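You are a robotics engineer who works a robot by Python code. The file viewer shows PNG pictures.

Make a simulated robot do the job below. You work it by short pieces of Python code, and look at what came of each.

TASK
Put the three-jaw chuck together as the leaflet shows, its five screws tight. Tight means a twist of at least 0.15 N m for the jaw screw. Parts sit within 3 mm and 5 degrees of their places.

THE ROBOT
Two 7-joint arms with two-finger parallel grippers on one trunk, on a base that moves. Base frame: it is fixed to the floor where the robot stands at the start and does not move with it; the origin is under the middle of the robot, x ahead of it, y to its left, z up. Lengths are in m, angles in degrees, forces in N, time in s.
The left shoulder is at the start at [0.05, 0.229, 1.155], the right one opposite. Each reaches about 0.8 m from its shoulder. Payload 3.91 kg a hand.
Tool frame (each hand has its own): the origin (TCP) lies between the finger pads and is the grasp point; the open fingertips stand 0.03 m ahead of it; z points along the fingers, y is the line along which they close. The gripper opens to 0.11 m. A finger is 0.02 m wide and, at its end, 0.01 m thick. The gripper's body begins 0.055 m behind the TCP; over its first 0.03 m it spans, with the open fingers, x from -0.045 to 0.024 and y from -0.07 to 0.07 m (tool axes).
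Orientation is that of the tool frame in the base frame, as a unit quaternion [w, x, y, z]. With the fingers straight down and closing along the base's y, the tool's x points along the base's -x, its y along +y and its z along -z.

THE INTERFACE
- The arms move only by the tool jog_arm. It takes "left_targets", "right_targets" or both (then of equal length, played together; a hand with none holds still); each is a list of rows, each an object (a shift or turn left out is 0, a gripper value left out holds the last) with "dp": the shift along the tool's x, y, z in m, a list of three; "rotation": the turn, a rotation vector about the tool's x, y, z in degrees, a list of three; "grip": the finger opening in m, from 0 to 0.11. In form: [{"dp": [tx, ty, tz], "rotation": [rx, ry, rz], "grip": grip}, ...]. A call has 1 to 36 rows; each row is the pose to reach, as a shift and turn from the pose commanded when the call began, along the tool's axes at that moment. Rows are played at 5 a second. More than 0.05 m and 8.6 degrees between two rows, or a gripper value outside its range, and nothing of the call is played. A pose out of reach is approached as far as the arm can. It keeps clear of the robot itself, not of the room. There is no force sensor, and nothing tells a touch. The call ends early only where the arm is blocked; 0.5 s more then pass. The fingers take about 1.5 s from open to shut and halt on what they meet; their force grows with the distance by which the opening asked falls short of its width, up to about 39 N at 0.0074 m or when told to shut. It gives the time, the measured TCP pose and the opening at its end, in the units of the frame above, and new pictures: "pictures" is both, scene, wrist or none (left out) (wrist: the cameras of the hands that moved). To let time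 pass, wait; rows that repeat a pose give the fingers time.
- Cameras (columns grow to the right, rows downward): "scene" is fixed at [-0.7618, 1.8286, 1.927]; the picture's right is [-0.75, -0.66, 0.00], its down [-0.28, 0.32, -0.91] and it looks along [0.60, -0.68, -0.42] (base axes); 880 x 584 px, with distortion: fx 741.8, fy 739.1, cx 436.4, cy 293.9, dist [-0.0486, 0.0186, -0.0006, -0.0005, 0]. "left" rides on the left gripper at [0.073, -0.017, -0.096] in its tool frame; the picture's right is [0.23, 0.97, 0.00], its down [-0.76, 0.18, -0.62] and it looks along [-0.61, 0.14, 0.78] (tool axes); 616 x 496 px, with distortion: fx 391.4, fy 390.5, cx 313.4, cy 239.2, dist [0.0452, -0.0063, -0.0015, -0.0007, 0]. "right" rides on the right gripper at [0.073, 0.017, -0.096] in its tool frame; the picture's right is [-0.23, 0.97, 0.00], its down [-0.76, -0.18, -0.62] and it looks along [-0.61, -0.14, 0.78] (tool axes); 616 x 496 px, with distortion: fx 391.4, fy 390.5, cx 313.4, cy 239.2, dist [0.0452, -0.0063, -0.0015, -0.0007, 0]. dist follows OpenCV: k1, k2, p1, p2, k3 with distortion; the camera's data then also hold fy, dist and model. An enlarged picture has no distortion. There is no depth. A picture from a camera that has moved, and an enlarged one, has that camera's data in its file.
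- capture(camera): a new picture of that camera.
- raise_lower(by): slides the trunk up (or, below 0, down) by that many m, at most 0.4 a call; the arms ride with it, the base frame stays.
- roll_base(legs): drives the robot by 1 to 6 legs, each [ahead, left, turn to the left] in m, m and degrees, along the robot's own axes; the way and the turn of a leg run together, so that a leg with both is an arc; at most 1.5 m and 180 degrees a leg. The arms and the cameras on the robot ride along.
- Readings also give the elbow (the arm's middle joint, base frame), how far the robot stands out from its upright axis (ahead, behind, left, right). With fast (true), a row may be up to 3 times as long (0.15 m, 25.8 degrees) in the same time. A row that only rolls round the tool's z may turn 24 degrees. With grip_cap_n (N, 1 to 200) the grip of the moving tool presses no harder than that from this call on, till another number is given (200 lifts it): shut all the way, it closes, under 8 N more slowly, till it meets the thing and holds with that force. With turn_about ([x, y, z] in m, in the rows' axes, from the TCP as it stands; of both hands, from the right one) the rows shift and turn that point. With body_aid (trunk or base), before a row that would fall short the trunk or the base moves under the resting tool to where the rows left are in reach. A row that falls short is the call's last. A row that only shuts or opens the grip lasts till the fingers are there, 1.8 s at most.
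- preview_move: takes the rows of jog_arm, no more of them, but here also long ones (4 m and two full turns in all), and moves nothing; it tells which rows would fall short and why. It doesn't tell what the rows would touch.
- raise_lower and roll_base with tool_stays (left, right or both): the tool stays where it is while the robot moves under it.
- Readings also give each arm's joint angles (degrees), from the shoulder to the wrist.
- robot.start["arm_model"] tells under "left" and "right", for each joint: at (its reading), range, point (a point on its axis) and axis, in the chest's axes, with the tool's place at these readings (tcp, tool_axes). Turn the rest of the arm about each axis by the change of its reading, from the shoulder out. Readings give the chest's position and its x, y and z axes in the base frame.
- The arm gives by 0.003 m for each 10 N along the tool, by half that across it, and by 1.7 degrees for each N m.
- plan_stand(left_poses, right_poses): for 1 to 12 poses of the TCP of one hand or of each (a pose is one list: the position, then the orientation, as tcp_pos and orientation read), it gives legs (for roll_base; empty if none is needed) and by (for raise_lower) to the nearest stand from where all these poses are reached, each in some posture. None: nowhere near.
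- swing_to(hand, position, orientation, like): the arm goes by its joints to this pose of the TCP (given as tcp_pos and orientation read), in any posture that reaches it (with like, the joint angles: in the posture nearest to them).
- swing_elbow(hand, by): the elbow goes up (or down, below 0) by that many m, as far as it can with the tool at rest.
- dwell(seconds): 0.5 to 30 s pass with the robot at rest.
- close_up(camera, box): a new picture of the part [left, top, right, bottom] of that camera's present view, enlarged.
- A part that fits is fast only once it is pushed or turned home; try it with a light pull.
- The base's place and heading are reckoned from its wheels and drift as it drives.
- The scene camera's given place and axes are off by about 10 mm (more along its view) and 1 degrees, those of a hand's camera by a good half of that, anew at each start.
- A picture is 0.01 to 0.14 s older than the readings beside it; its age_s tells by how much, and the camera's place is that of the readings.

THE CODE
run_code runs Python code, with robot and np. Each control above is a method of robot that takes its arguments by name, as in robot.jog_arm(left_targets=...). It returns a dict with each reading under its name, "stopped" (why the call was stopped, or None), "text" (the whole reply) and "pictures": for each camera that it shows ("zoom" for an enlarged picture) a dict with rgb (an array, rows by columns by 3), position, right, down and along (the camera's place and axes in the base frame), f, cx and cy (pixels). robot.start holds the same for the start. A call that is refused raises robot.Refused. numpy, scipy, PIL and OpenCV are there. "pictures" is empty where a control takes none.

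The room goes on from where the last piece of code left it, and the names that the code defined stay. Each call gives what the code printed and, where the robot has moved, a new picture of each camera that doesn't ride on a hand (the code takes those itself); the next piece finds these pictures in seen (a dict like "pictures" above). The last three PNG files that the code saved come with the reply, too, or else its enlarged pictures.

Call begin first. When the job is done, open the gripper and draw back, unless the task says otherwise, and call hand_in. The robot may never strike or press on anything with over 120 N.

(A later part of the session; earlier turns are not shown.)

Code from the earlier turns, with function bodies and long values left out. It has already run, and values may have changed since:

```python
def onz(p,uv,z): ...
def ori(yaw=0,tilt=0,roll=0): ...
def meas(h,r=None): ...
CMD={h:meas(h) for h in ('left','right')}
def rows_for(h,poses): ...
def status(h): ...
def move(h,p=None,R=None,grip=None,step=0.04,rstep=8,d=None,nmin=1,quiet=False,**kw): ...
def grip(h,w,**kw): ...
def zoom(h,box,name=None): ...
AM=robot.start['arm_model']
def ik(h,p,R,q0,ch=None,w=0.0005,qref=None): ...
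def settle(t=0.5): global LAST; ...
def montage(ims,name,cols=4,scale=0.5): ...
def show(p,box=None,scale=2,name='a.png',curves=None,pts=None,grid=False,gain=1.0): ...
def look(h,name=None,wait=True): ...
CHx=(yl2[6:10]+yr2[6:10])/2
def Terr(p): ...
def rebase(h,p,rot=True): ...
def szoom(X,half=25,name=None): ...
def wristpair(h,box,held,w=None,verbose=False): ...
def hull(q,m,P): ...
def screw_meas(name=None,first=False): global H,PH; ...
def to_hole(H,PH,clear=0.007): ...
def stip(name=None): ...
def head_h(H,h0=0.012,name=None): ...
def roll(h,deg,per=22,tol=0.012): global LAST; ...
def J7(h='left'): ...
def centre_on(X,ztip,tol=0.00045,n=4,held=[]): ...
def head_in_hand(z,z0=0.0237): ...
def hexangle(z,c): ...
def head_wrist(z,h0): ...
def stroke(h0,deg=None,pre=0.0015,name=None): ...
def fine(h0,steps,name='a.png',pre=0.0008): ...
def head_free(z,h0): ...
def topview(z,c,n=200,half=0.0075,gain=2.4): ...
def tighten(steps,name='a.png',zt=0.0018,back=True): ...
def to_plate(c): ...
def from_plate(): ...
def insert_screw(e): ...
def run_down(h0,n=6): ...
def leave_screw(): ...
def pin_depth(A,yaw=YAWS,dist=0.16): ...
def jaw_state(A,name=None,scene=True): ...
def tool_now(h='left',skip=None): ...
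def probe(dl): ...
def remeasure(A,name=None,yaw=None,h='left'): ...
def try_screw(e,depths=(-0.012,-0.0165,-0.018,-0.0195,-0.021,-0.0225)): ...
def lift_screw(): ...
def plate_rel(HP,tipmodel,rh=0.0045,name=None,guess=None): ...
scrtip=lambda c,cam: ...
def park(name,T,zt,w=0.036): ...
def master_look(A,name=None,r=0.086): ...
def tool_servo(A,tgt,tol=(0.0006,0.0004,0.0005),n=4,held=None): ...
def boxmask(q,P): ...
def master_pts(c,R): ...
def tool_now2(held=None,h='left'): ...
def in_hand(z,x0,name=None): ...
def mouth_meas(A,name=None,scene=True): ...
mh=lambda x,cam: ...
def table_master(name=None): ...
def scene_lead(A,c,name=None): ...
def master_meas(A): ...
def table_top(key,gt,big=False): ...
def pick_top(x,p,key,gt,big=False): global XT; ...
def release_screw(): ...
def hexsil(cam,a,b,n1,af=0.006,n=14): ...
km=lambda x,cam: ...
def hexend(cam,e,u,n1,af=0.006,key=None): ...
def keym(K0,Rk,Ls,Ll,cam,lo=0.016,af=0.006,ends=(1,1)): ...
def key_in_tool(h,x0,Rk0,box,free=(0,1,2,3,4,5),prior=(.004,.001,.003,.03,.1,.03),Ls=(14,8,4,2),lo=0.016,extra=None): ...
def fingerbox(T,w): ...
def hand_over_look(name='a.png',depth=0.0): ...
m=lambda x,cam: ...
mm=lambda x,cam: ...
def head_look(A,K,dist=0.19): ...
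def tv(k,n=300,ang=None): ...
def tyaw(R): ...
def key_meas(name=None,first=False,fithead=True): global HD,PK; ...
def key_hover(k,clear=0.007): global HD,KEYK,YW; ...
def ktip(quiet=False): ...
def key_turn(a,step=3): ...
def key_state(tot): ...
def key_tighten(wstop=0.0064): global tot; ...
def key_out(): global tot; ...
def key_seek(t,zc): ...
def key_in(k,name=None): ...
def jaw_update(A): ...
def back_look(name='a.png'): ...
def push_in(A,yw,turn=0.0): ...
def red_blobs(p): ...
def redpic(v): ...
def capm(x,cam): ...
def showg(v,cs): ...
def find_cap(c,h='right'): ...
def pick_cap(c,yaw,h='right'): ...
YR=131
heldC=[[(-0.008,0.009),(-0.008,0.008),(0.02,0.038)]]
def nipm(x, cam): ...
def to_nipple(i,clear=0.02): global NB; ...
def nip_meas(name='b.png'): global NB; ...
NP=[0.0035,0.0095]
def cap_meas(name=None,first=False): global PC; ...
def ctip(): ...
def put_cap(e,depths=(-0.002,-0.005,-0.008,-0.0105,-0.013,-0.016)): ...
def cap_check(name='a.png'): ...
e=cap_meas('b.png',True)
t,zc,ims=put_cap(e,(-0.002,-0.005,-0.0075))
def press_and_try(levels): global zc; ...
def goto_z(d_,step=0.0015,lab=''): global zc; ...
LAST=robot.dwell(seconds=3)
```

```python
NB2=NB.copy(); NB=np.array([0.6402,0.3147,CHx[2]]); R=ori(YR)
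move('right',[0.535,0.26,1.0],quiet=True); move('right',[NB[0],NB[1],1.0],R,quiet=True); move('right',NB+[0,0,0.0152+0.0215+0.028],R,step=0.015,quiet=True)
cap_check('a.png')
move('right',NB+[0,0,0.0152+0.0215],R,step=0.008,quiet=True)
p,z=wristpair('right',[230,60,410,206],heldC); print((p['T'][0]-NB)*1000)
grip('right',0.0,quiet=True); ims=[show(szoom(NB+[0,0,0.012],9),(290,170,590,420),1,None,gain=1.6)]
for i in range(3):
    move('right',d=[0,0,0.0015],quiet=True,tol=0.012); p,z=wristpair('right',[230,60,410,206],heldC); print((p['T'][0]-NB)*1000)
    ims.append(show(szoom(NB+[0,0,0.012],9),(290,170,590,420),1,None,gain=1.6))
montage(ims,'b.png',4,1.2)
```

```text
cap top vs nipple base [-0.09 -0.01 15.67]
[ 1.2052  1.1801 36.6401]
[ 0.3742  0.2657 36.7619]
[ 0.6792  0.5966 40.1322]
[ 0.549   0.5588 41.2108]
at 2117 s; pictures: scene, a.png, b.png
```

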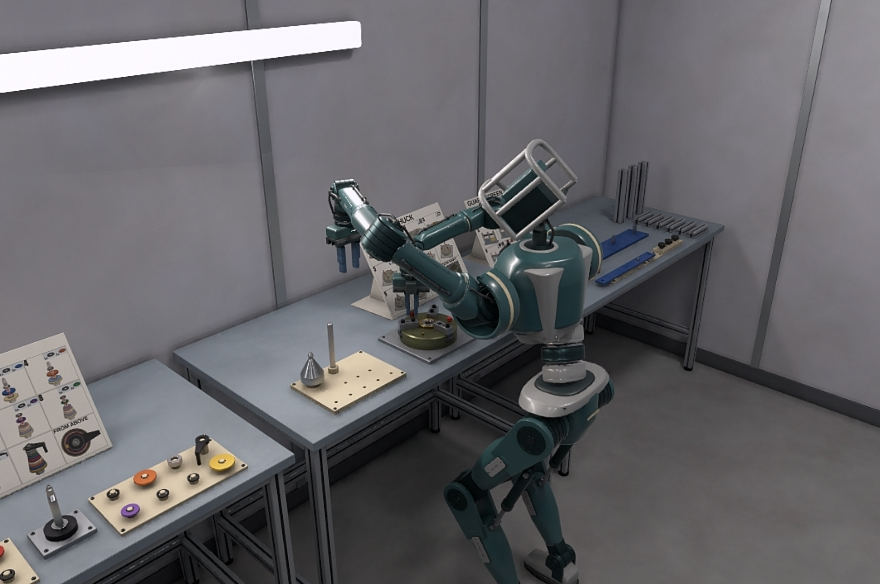

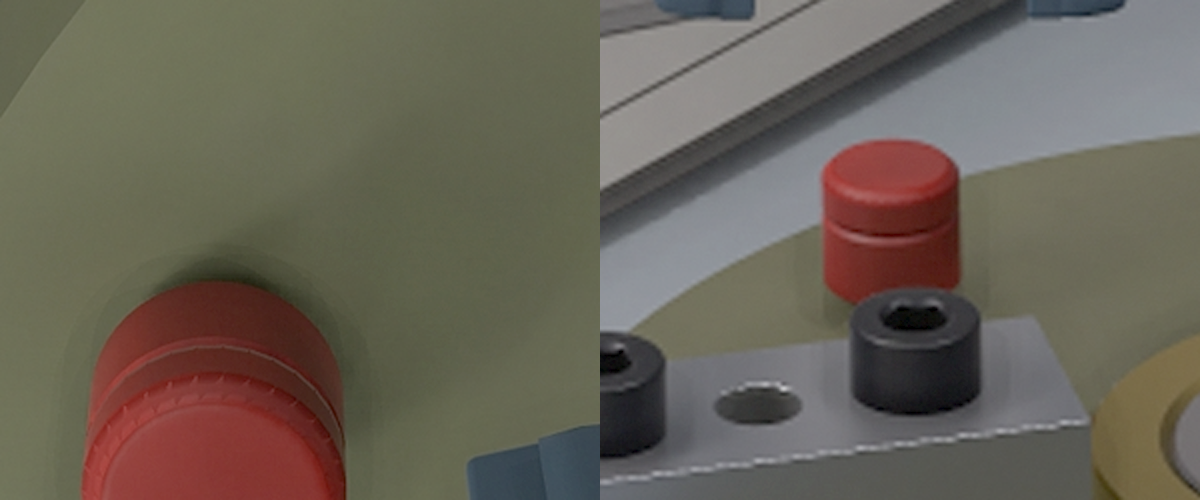

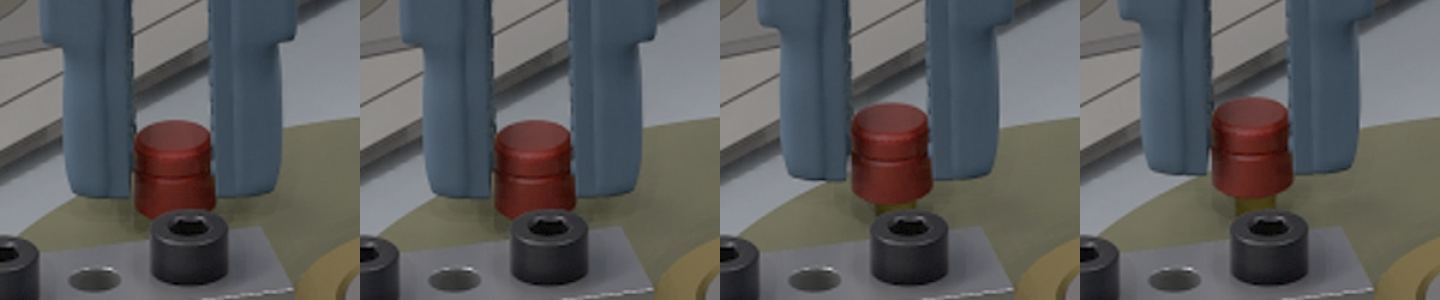

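```python
move('right',d=[0,0,-0.0055],step=0.0015,quiet=True,tol=0.012); grip('right',0.026,quiet=True,tol=0.012)
move('right',d=[0,0,0.022],step=0.01,quiet=True); grip('right',0.0,quiet=True)
def press_top(X,overs,h='right',box=[230,60,410,206]):
    "press on the point X with the closed fingertips"
    p,z=wristpair(h,box,[]); rebase(h,p,rot=False)
    move(h,np.array(X)+[0,0,0.0305+0.003],step=0.006,quiet=True); ims=[]
    for o in overs:
        move(h,np.array(X)+[0,0,0.0305-o],step=0.002,quiet=True,tol=0.025); robot.dwell(seconds=0.5)
        p,z=wristpair(h,box,[]); print('over',o,'fingertip',np.round((p['T'][0]+p['T'][1]@[0,0,0.0305]-X)*1000,2),Terr(p)[1])
        ims.append(show(szoom(np.array(X)-[0,0,0.003],9),(290,170,590,420),1,None,gain=1.6))
    move(h,np.array(X)+[0,0,0.0305+0.002],step=0.004,quiet=True,tol=0.025); move(h,d=[0,0,0.015],step=0.008,quiet=True)
    return ims
ims=press_top(NB+[0,0,0.0155],(0.002,0.008,0.012,0.016))
grip('right',0.026,quiet=True); cap_check('a.png'); montage(ims,'b.png',4,1.2)
```

```text
over 0.002 fingertip [-0.26  0.49 -1.32] [-0.06  0.37 -0.21]
over 0.008 fingertip [-0.01  0.66 -2.12] [ 0.04  0.18 -0.28]
over 0.012 fingertip [ 0.01  0.85 -2.14] [ 0.11 -0.06 -0.22]
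over 0.016 fingertip [ 0.39  0.9  -2.23] [ 0.18 -0.21 -0.28]
cap top vs nipple base [ 0.15  0.11 15.14]
at 2132 s; pictures: scene, a.png, b.png
```

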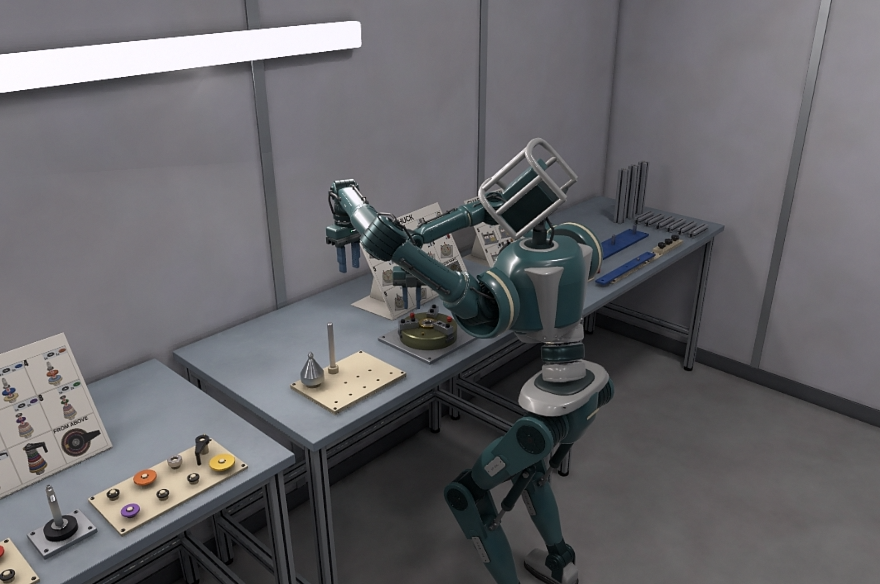

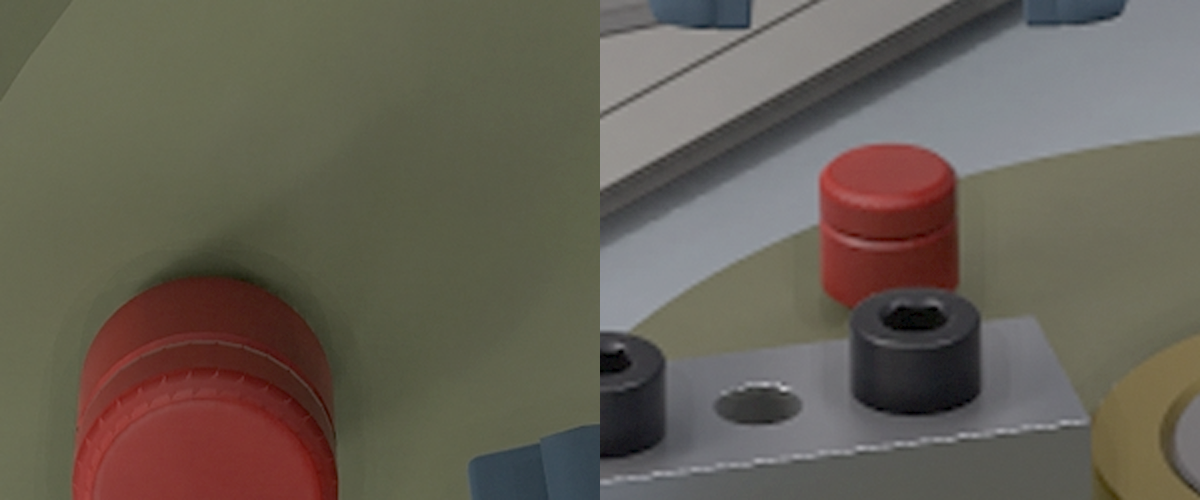

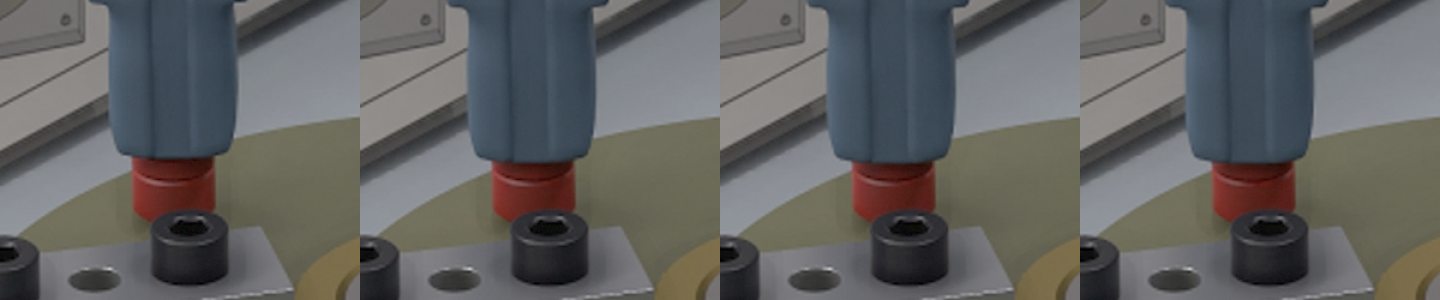

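```python
def pinch_test(name=None,N=2):
    R=CMD['right'][1]
    move('right',NB+[0,0,0.0155+0.0225],step=0.008,quiet=True)
    p,z=wristpair('right',[230,60,410,206],heldC); d=NB-p['T'][0]; d[2]=0
    if np.hypot(*d[:2])>0.0006: move('right',d=d*0.7,quiet=True)
    grip('right',0.0,quiet=True,grip_cap_n=N); LAST_=robot.dwell(seconds=1.0); w=LAST_['right_grip_width']
    def top():
        s=szoom(NB+[0,0,0.012],9); q=redpic(s)['rgb'][170:420,290:590,0]>128; ys=np.nonzero(q.sum(1)>12)[0]; return ys.min(),show(s,(290,170,590,420),1,None,gain=1.6)
    y0,a=top(); move('right',d=[0,0,0.004],step=0.001,quiet=True); y1,b=top()
    move('right',d=[0,0,-0.0035],step=0.001,quiet=True)
    grip('right',0.026,quiet=True,grip_cap_n=200); move('right',d=[0,0,0.028],step=0.012,quiet=True)
    print('w',w,'cap rose by',round((y0-y1)/4.6,1),'mm')
    if name: montage([a,b],name,2,1.5)
    return (y0-y1)/4.6<1
fast=pinch_test('b.png'); cap_check('a.png')
```

```text
w 0.0135 cap rose by 0.0 mm
cap top vs nipple base [ 0.16  0.07 15.13]
at 2140 s; pictures: scene, b.png, a.png
```

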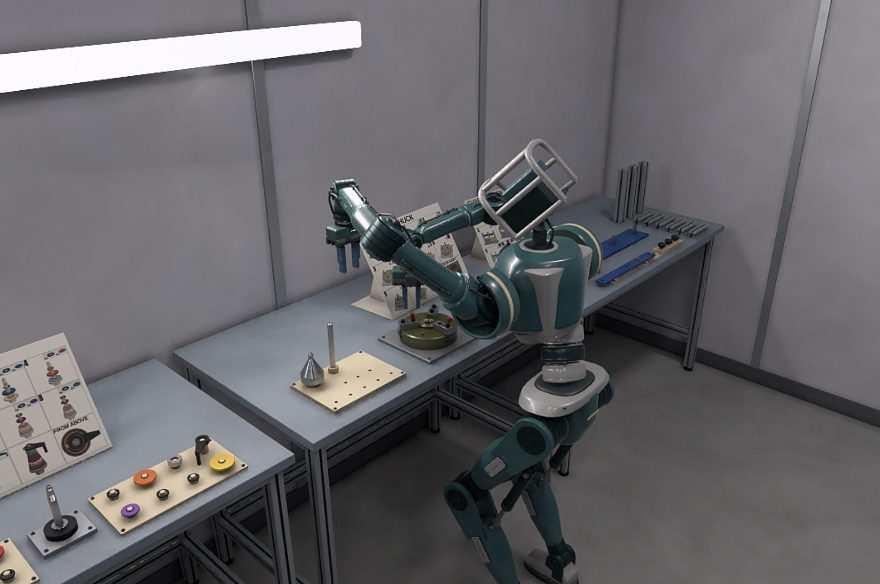

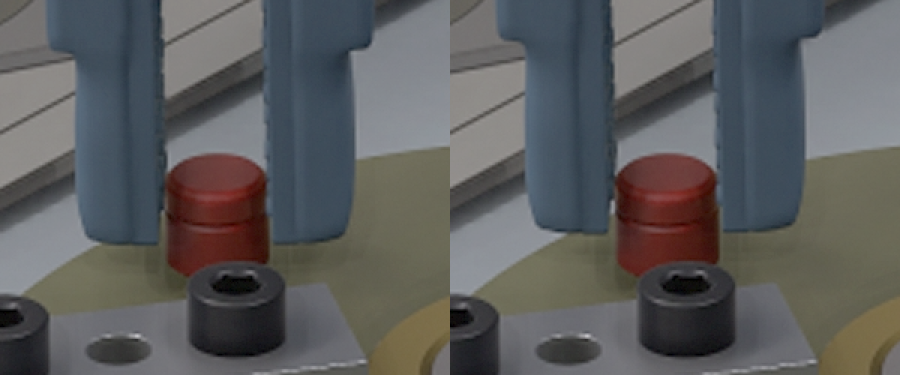

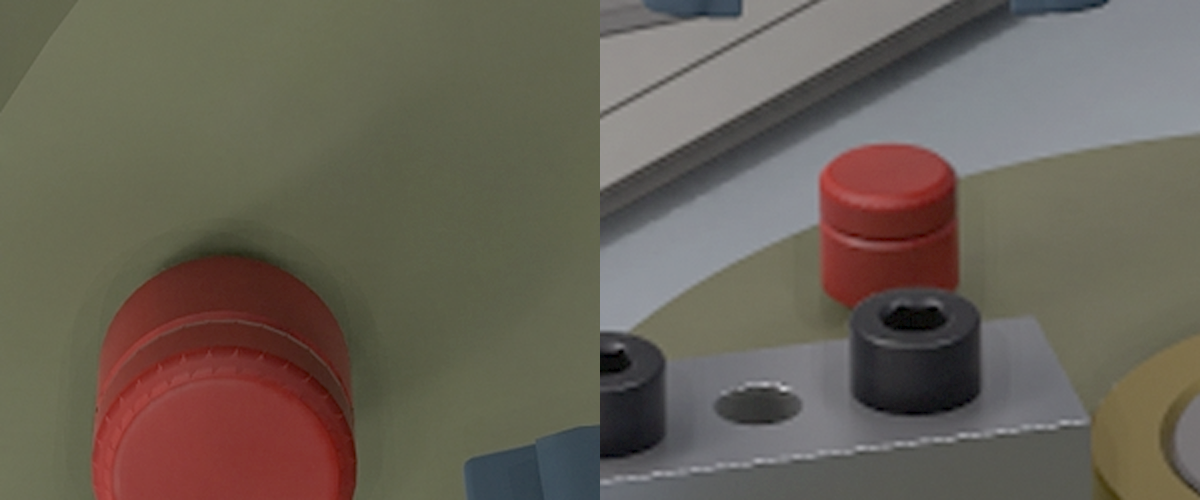

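```python
NB1=NB.copy(); NB=NB2.copy()
move('right',[NB1[0],NB1[1],1.0],quiet=True); move('right',[NB[0],NB[1],1.0],quiet=True); move('right',NB+[0,0,0.066],step=0.015,quiet=True)
cap_check('c.png'); fast=pinch_test('b.png'); cap_check('a.png')
```

```text
cap top vs nipple base [-0.14  0.16 15.21]
w 0.0138 cap rose by 0.0 mm
cap top vs nipple base [-0.15  0.16 15.19]
at 2152 s; pictures: scene, c.png, b.png, a.png
```

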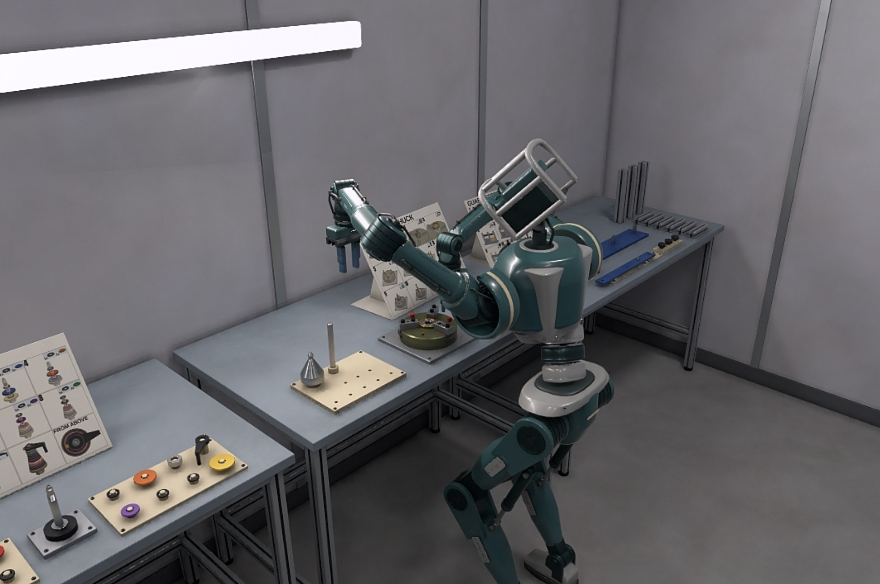

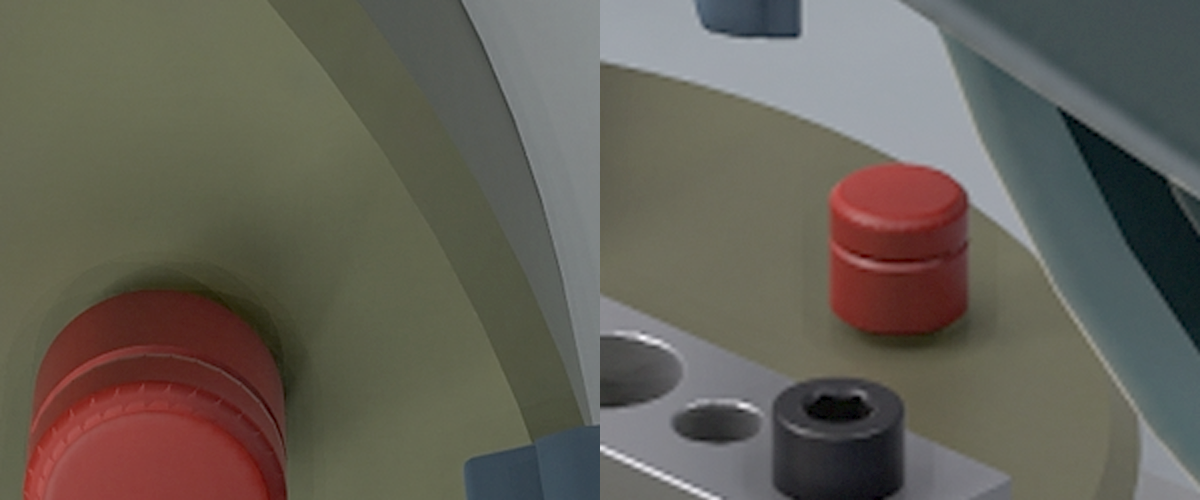

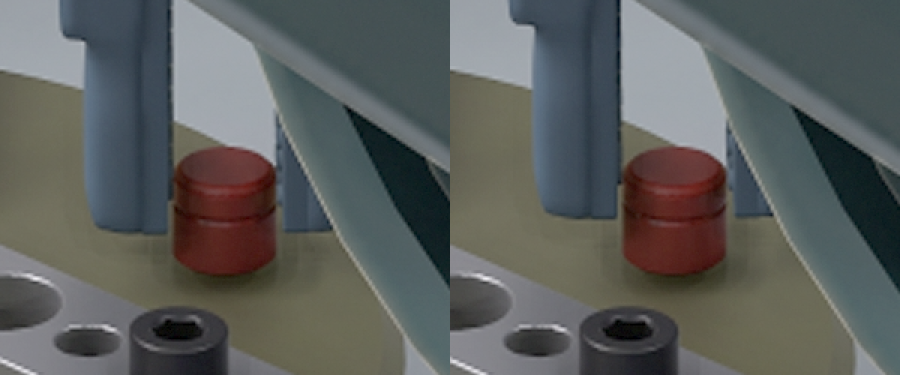

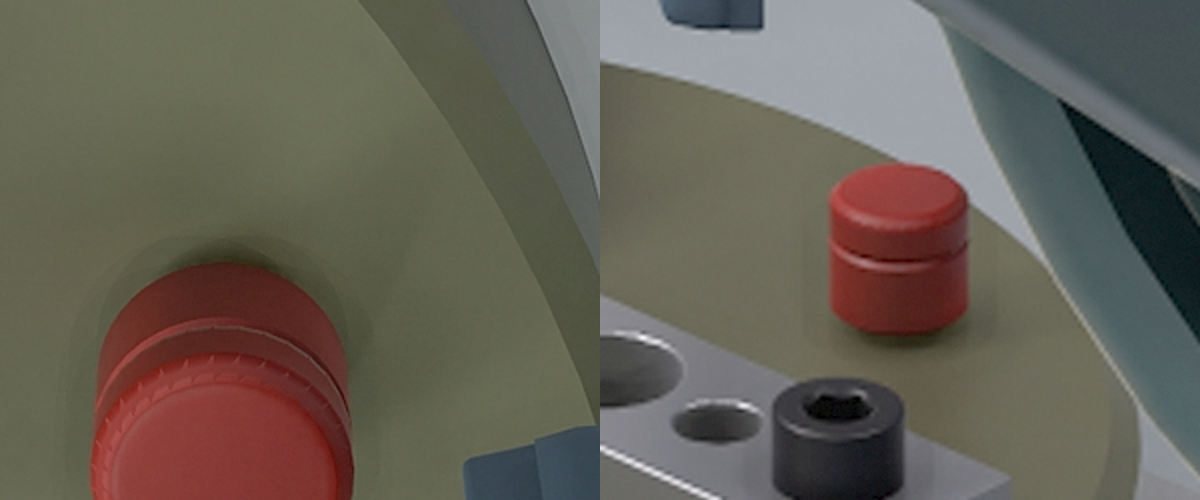

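```python
move('right',d=[0,0,0.03],quiet=True); move('right',[0.49,0.14,1.0],ori(90),quiet=True); p=look('right')
for c,s_ in red_blobs(p): print(c,s_,onz(p,c,0.857))
show(p,None,1,'a.png'); print(status('right'))
```

```text
[332.1786  25.0839] [319  10  27  31 644] [0.4716 0.1122 0.857 ]
[288.1295 304.1835] [278 294  20  19 278] [0.5555 0.3241 0.857 ]
right t=2155 p=[0.4911 0.1387 1.0017] err_mm=[ 1.1 -1.3  1.7] rot_err=[ 0.16 -0.16  0.16] grip=0.0253 J=[118.9, 44.0, -107.9, 135.1, 106.5, -77.6, -3.7]
at 2155 s; pictures: scene, a.png
```

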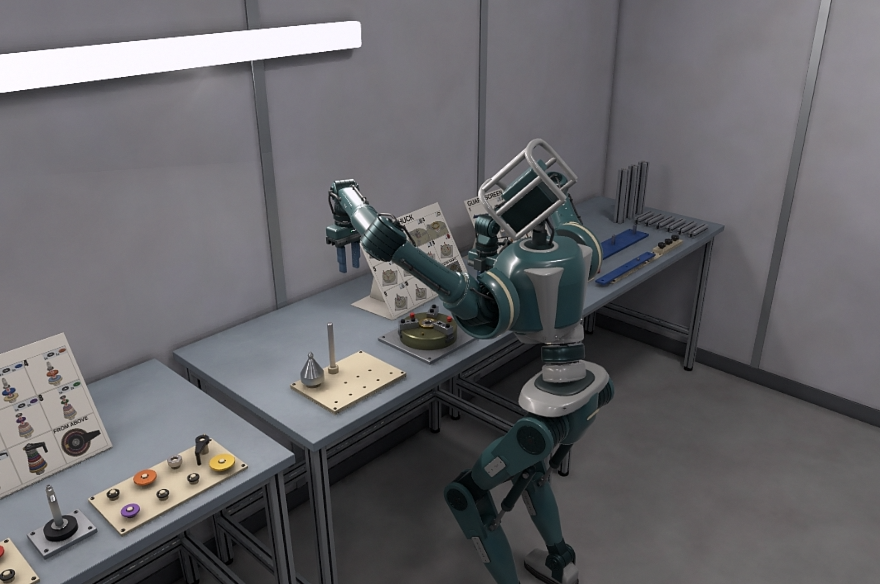

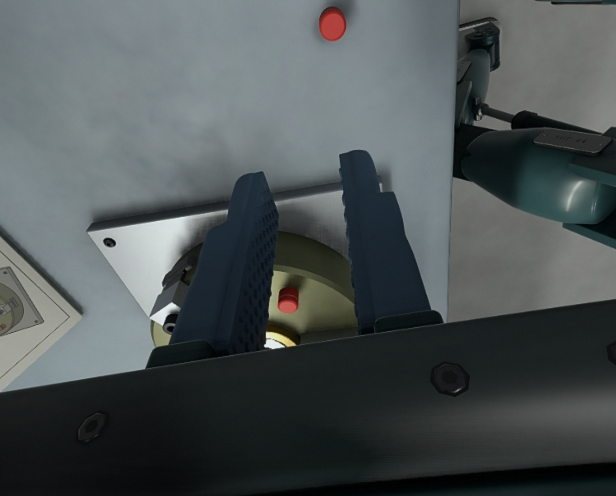

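```python
print(AM['right']['range'])
r=robot.preview_move(right_targets=rows_for('right',[(np.array([0.4716,0.1122,z_]),ori(90),None) for z_ in (0.97,0.93,0.90,0.885)])); print(r['text'])
for z_ in (0.93,0.885): print(ik('right',np.array([0.4716,0.1122,z_]),ori(90),np.array(LAST['right_joint angles'])))
```

```text
[[-66.0, 170.0], [-23.0, 147.0], [-147.0, 147.0], [2.0, 144.0], [-164.0, 164.0], [-115.0, 115.0], [-172.0, 172.0]]
every row is in reach
(array([ 105.4853,   50.1638, -110.9376,  141.1295,   89.3156,  -76.7479,   -0.4121]), np.float64(0.00027114434119407605))
(array([  98.8275,   48.772 , -115.4371,  139.5662,   79.2959,  -73.4541,    1.4077]), np.float64(1.0214687385768933e-05))
at 2155 s; pictures: scene
```

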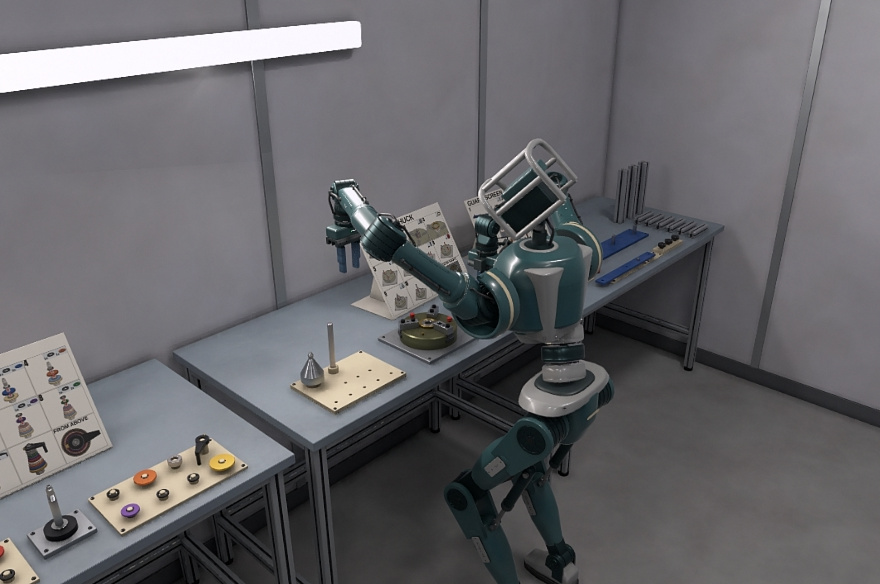

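```python
h='right'; R=ori(90); c=[0.4716,0.1122,0.864]
move(h,[c[0]+0.008,c[1]+0.005,0.95],R,grip=0.026,step=0.02,quiet=True); move(h,[c[0],c[1],0.915],R,step=0.015); settle(0.5)
c,p,a=find_cap(c); rebase(h,p)
move(h,[c[0],c[1],0.898],R,step=0.01,quiet=True); c,p,b=find_cap(c); rebase(h,p)
move(h,[c[0],c[1],0.8862],R,step=0.006,quiet=True); c,p,b=find_cap(c); g=p['T'][1].T@(c-p['T'][0])
if abs(g[0])>0.0012 or abs(g[1])>0.0012: move(h,d=p['T'][1]@[g[0]*.7,g[1]*.7,0],quiet=True); c,p,b=find_cap(c); g=p['T'][1].T@(c-p['T'][0])
grip(h,0.0,quiet=True,grip_cap_n=2); LAST=robot.dwell(seconds=1.0); print('w',LAST['right_grip_width'])
z1=zoom(h,[250,115,380,220]); q0=meas(h)[0]
move(h,d=[0,0,0.004],step=0.001,quiet=True); settle(); z2_=zoom(h,[250,115,380,220]); print('rose',(meas(h)[0]-q0)*1000,LAST['right_grip_width'])
montage([show(z1,None,1,None,gain=1.5),show(z2_,None,1,None,gain=1.5)],'a.png',2,1)
```

```text
right t=2157 p=[0.4726 0.1121 0.9157] err_mm=[ 1.  -0.1  0.7] rot_err=[ 0.16 -0.16  0.16] grip=0.0253 J=[109.6, 48.4, -118.7, 141.0, 87.3, -71.1, 0.0]
cap [0.4709 0.113  0.864 ] in tool [-0.53  1.35 52.5 ]
cap [0.4713 0.1117 0.864 ] in tool [ 0.72  0.04 33.94]
cap [0.4726 0.1133 0.864 ] in tool [-0.49  0.14 22.99]
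w 0.0135
rose [0.4 0.7 3.4] 0.0135
at 2164 s; pictures: scene, a.png
```

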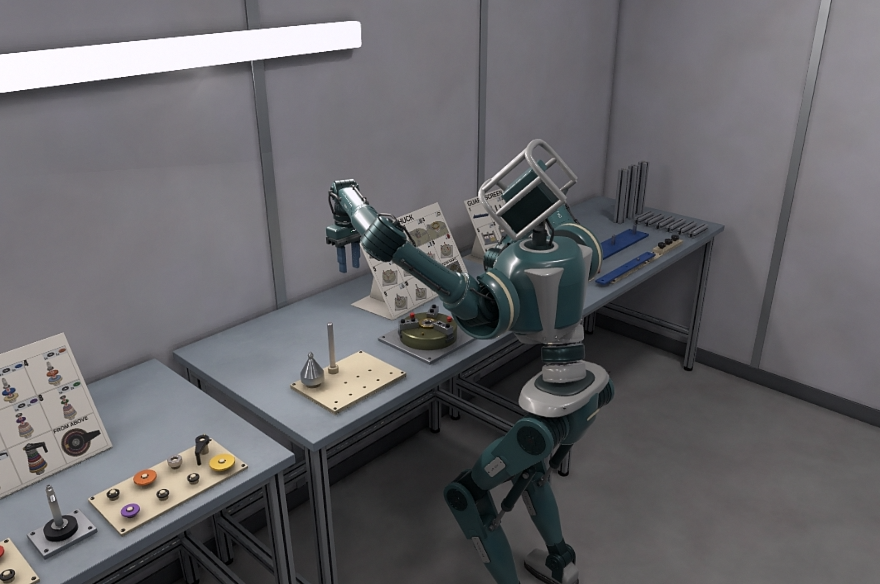

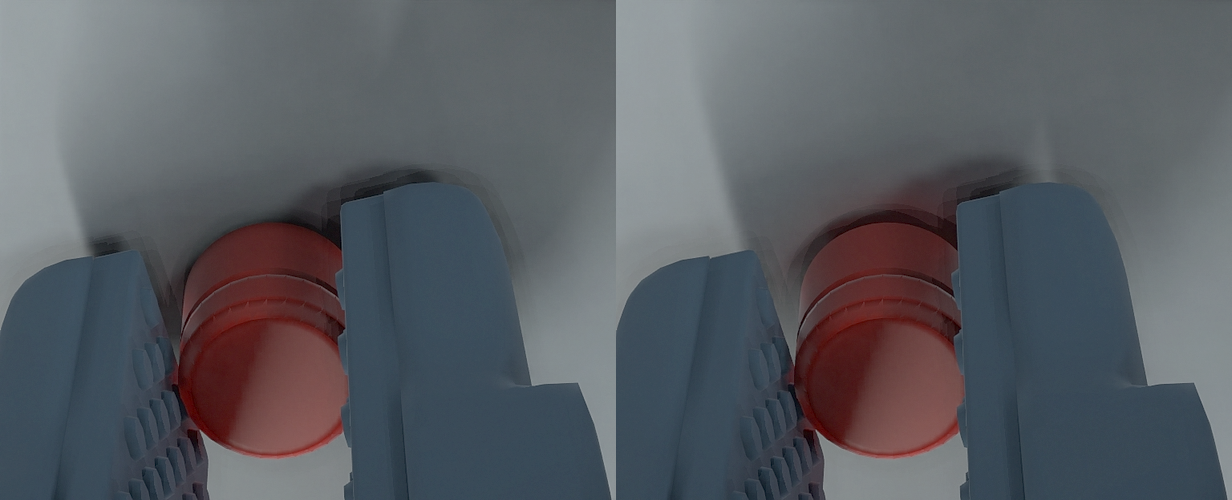

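```python
import inspect
move('right',d=[0,0,-0.003],step=0.001)
r=grip('right',0.0,grip_cap_n=200); r=robot.dwell(seconds=0.7); print(r['right_grip_width'])
PC=np.array([-0.0005,0,0.023])
move('right',d=[0,0,0.04],step=0.01)
print(LAST['right_grip_width'])
to_nipple(1); p=nip_meas('c.png'); rebase('right',p)
print(LAST['right_grip_width'])
```

```text
right t=2165 p=[0.4717 0.1114 0.8868] err_mm=[ 0.4 -0.3 -0.4] rot_err=[-0.08  0.08  0.  ] grip=0.0135 J=[106.2, 46.3, -122.4, 139.8, 81.6, -68.5, 2.3]
right t=2166 p=[0.4716 0.1114 0.8869] err_mm=[ 0.3 -0.3 -0.3] rot_err=[-0.08  0.08  0.  ] grip=0.0128 J=[106.1, 46.4, -122.3, 139.8, 81.6, -68.5, 2.3]
0.0128
right t=2168 p=[0.4716 0.1128 0.9264] err_mm=[ 0.3  1.1 -0.8] rot_err=[-0.08  0.08  0.  ] grip=0.0128 J=[111.5, 48.3, -117.6, 141.3, 90.4, -72.2, -0.1]
0.0128
right t=2172 p=[0.5428 0.3774 0.9657] err_mm=[ 2.8 -0.7 -2.3] rot_err=[ 0.01 -0.26 -0.03] grip=0.0128 J=[106.4, -3.2, -102.3, 93.4, 105.8, -76.4, -37.7]
refine [-0.2   0.03 -0.54 -0.64  0.45 -2.31] n [116, 16] med 0.23
fit: n 57 median px 0.35 inl 0.91
nipple [0.5396 0.3783 0.9015 0.0036 0.0095] [-0.04 -0.21  0.  ]
0.0128
at 2173 s; pictures: scene, c.png
```

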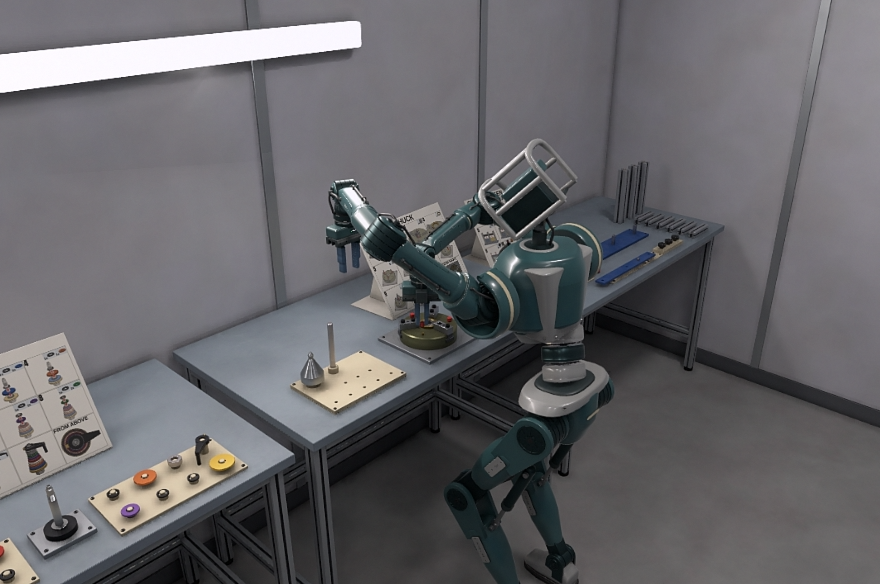

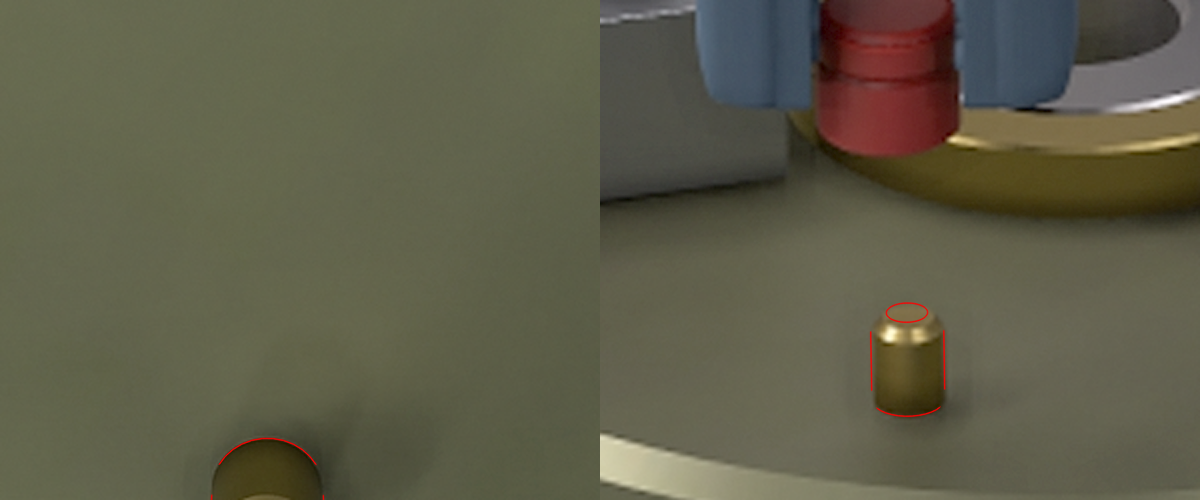

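```python
R=ori(YR); move('right',NB+[0,0,NP[1]+0.006]-R@(PC+[0,0,0.014]),R,step=0.006); e=cap_meas('b.png',True)
```

```text
right t=2174 p=[0.5409 0.3789 0.9551] err_mm=[0.9 1.  1.1] rot_err=[ 0.06 -0.15 -0.03] grip=0.0128 J=[105.2, -3.5, -103.2, 93.9, 104.4, -75.3, -36.8]
fit: n 82 median px 0.33 inl 0.78
PC [-0.17  0.18 22.34]
rel [-0.76  0.53  6.67] by wrist [-0.84  0.9   6.  ] err [-0.92  0.87  0.  ] [ 0.06 -0.2  -0.13]
at 2174 s; pictures: scene, b.png
```

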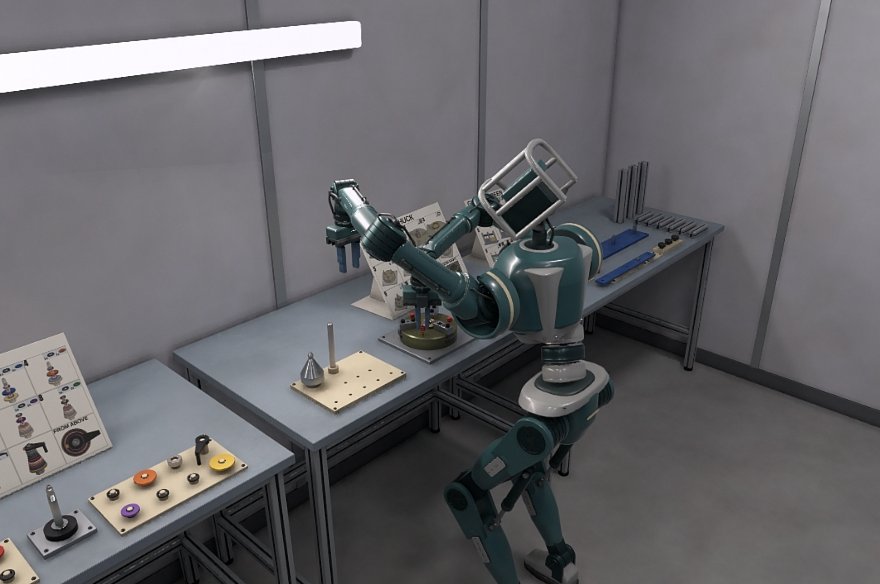

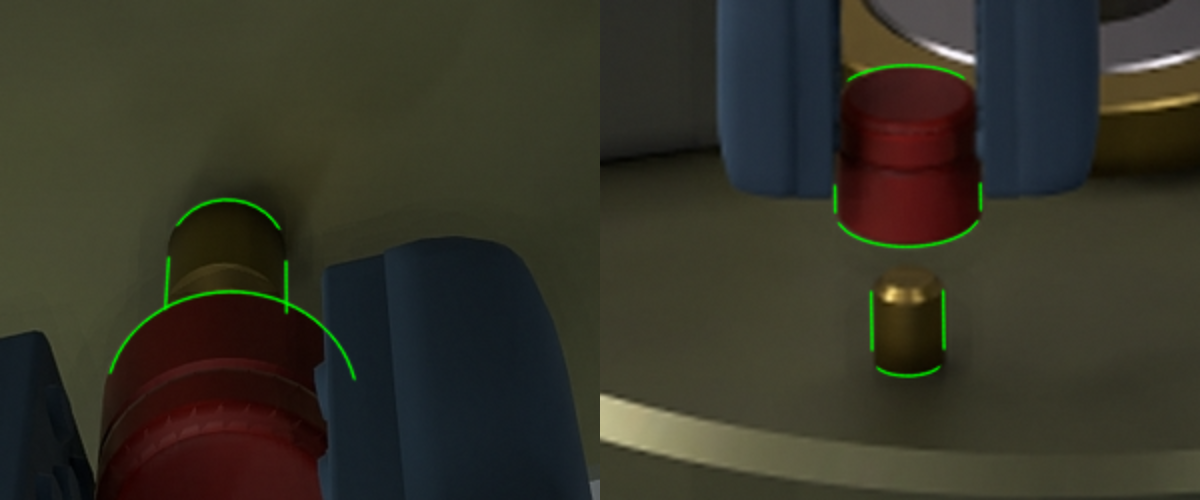

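```python
t,zc,ims=put_cap(e); montage(ims,'a.png',3,1)
```

```text
rel [-0.76  0.46  1.45] by wrist [-0.77  0.6   1.28] err [-1.38  1.28 -0.72] [ 0.01 -0.17 -0.11]
rel [-0.06 -0.32  2.56] by wrist [-0.03 -0.23  2.54] err [-1.1   0.72  0.54] [ 0.01 -0.21 -0.13]
-0.002 cap [-0.82  0.17 -1.74] err [-1.81  1.13  0.82] [-0.41  0.09 -0.1 ] 0.0128
-0.005 cap [-0.26  0.21 -4.88] err [-1.63  1.25  0.69] [-0.4   0.15 -0.1 ] 0.0128
-0.008 cap [-0.16  0.14 -8.09] err [-1.68  1.27  0.47] [-0.36  0.13 -0.09] 0.0128
-0.0105 cap [-0.02  0.31 -8.74] err [-1.55  1.42  2.33] [-0.31  0.07 -0.09] 0.0128
-0.013 cap [ 0.06  0.46 -8.95] err [-1.47  1.56  4.61] [-0.3   0.08 -0.11] 0.0128
-0.016 cap [ 0.    0.32 -8.75] err [-1.61  1.39  7.82] [-0.19 -0.14 -0.12] 0.0128
at 2184 s; pictures: scene, a.png
```

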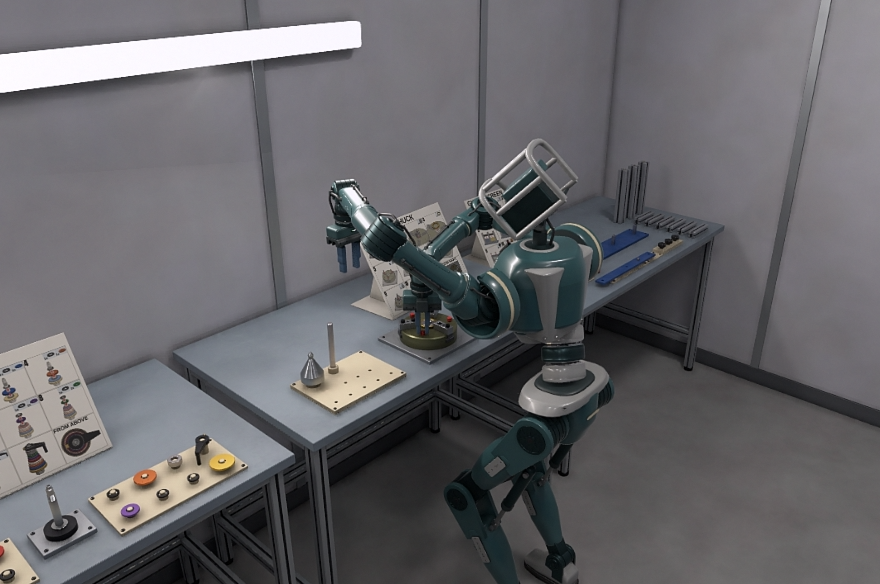

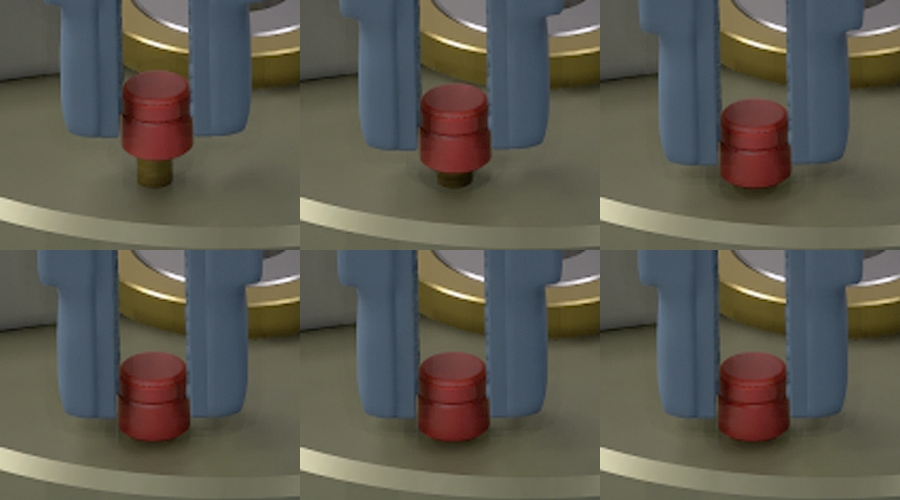

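```python
move('right',d=[0,0,0.0065],step=0.002,tol=0.012)
grip('right',0.026); move('right',d=[0,0,0.035],step=0.01)
cap_check('a.png')
```

```text
right t=2185 p=[0.5407 0.3784 0.9387] err_mm=[-0.7  1.1  1.4] rot_err=[-0.3  -0.11 -0.03] grip=0.0128 J=[103.4, -3.8, -104.2, 93.5, 102.9, -74.6, -36.7]
right t=2185 p=[0.5401 0.3762 0.9379] err_mm=[-1.3 -1.1  0.6] rot_err=[-0.2  -0.16 -0.18] grip=0.0259 J=[103.3, -3.8, -104.4, 93.7, 102.7, -74.4, -36.5]
right t=2187 p=[0.5412 0.3783 0.9731] err_mm=[-0.2  1.   0.8] rot_err=[-0.2  -0.16 -0.03] grip=0.0259 J=[106.5, -3.1, -101.4, 93.2, 106.0, -77.5, -37.7]
cap top vs nipple base [ 0.02  0.05 15.74]
at 2187 s; pictures: scene, a.png
```

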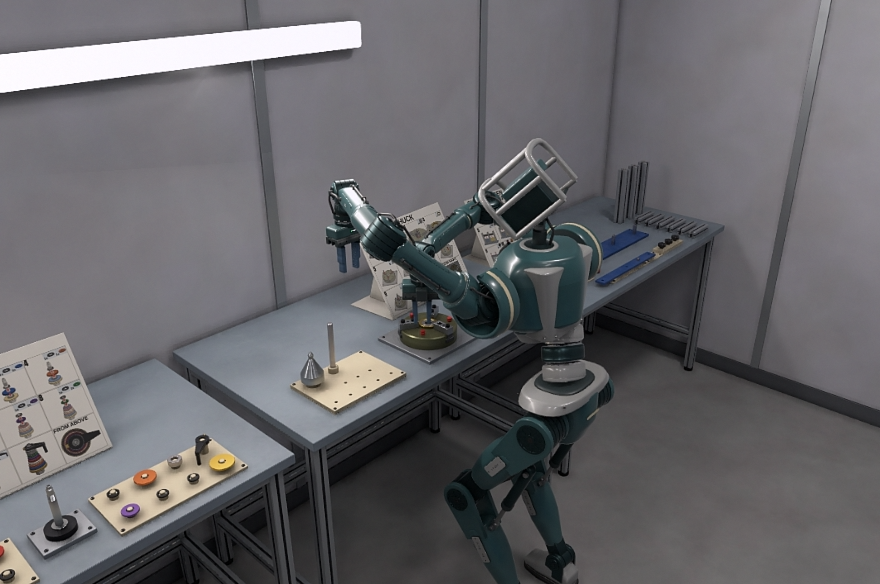

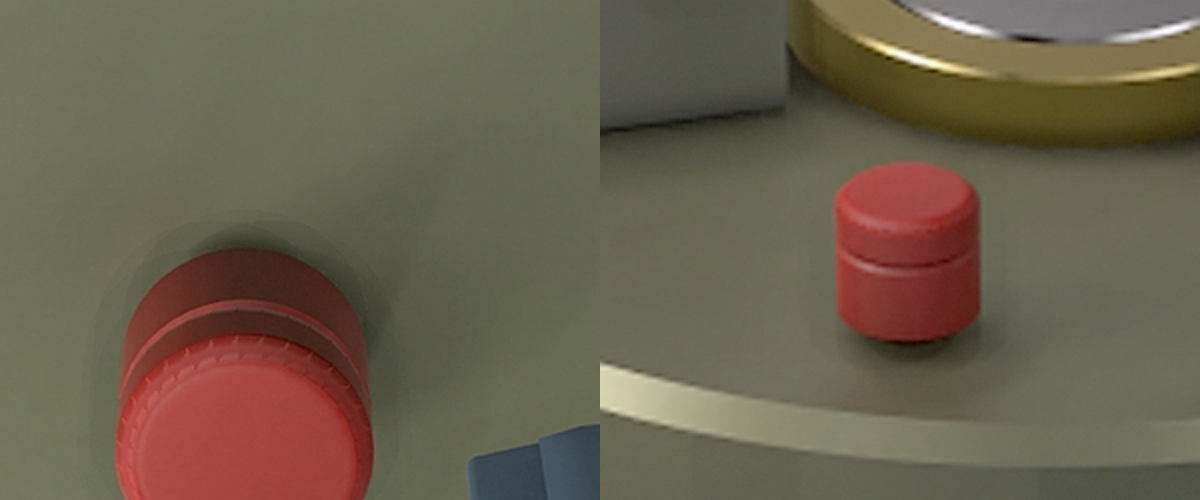

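```python
grip('right',0.0)
ims=press_top(NB+[0,0,0.0155],(0.002,0.008))
grip('right',0.026,quiet=True); move('right',NB+[0,0,0.07],step=0.01,quiet=True); cap_check('a.png')
ok=pinch_test('b.png'); print(ok)
cap_check('c.png')
```

```text
right t=2188 p=[0.5412 0.3784 0.9727] err_mm=[ 0.1 -0.3 -0. ] rot_err=[-0.04 -0.05  0.09] grip=0.0 J=[106.4, -3.1, -101.4, 93.2, 106.0, -77.5, -37.7]
over 0.002 fingertip [-0.61 -0.57 -1.27] [ 0.07  0.04 -0.02]
over 0.008 fingertip [-0.69 -0.08 -1.31] [ 0.25 -0.1  -0.06]
cap top vs nipple base [-0.01  0.04 15.73]
w 0.0137 cap rose by 0.2 mm
True
cap top vs nipple base [ 0.02  0.04 15.72]
at 2207 s; pictures: scene, a.png, b.png, c.png
```

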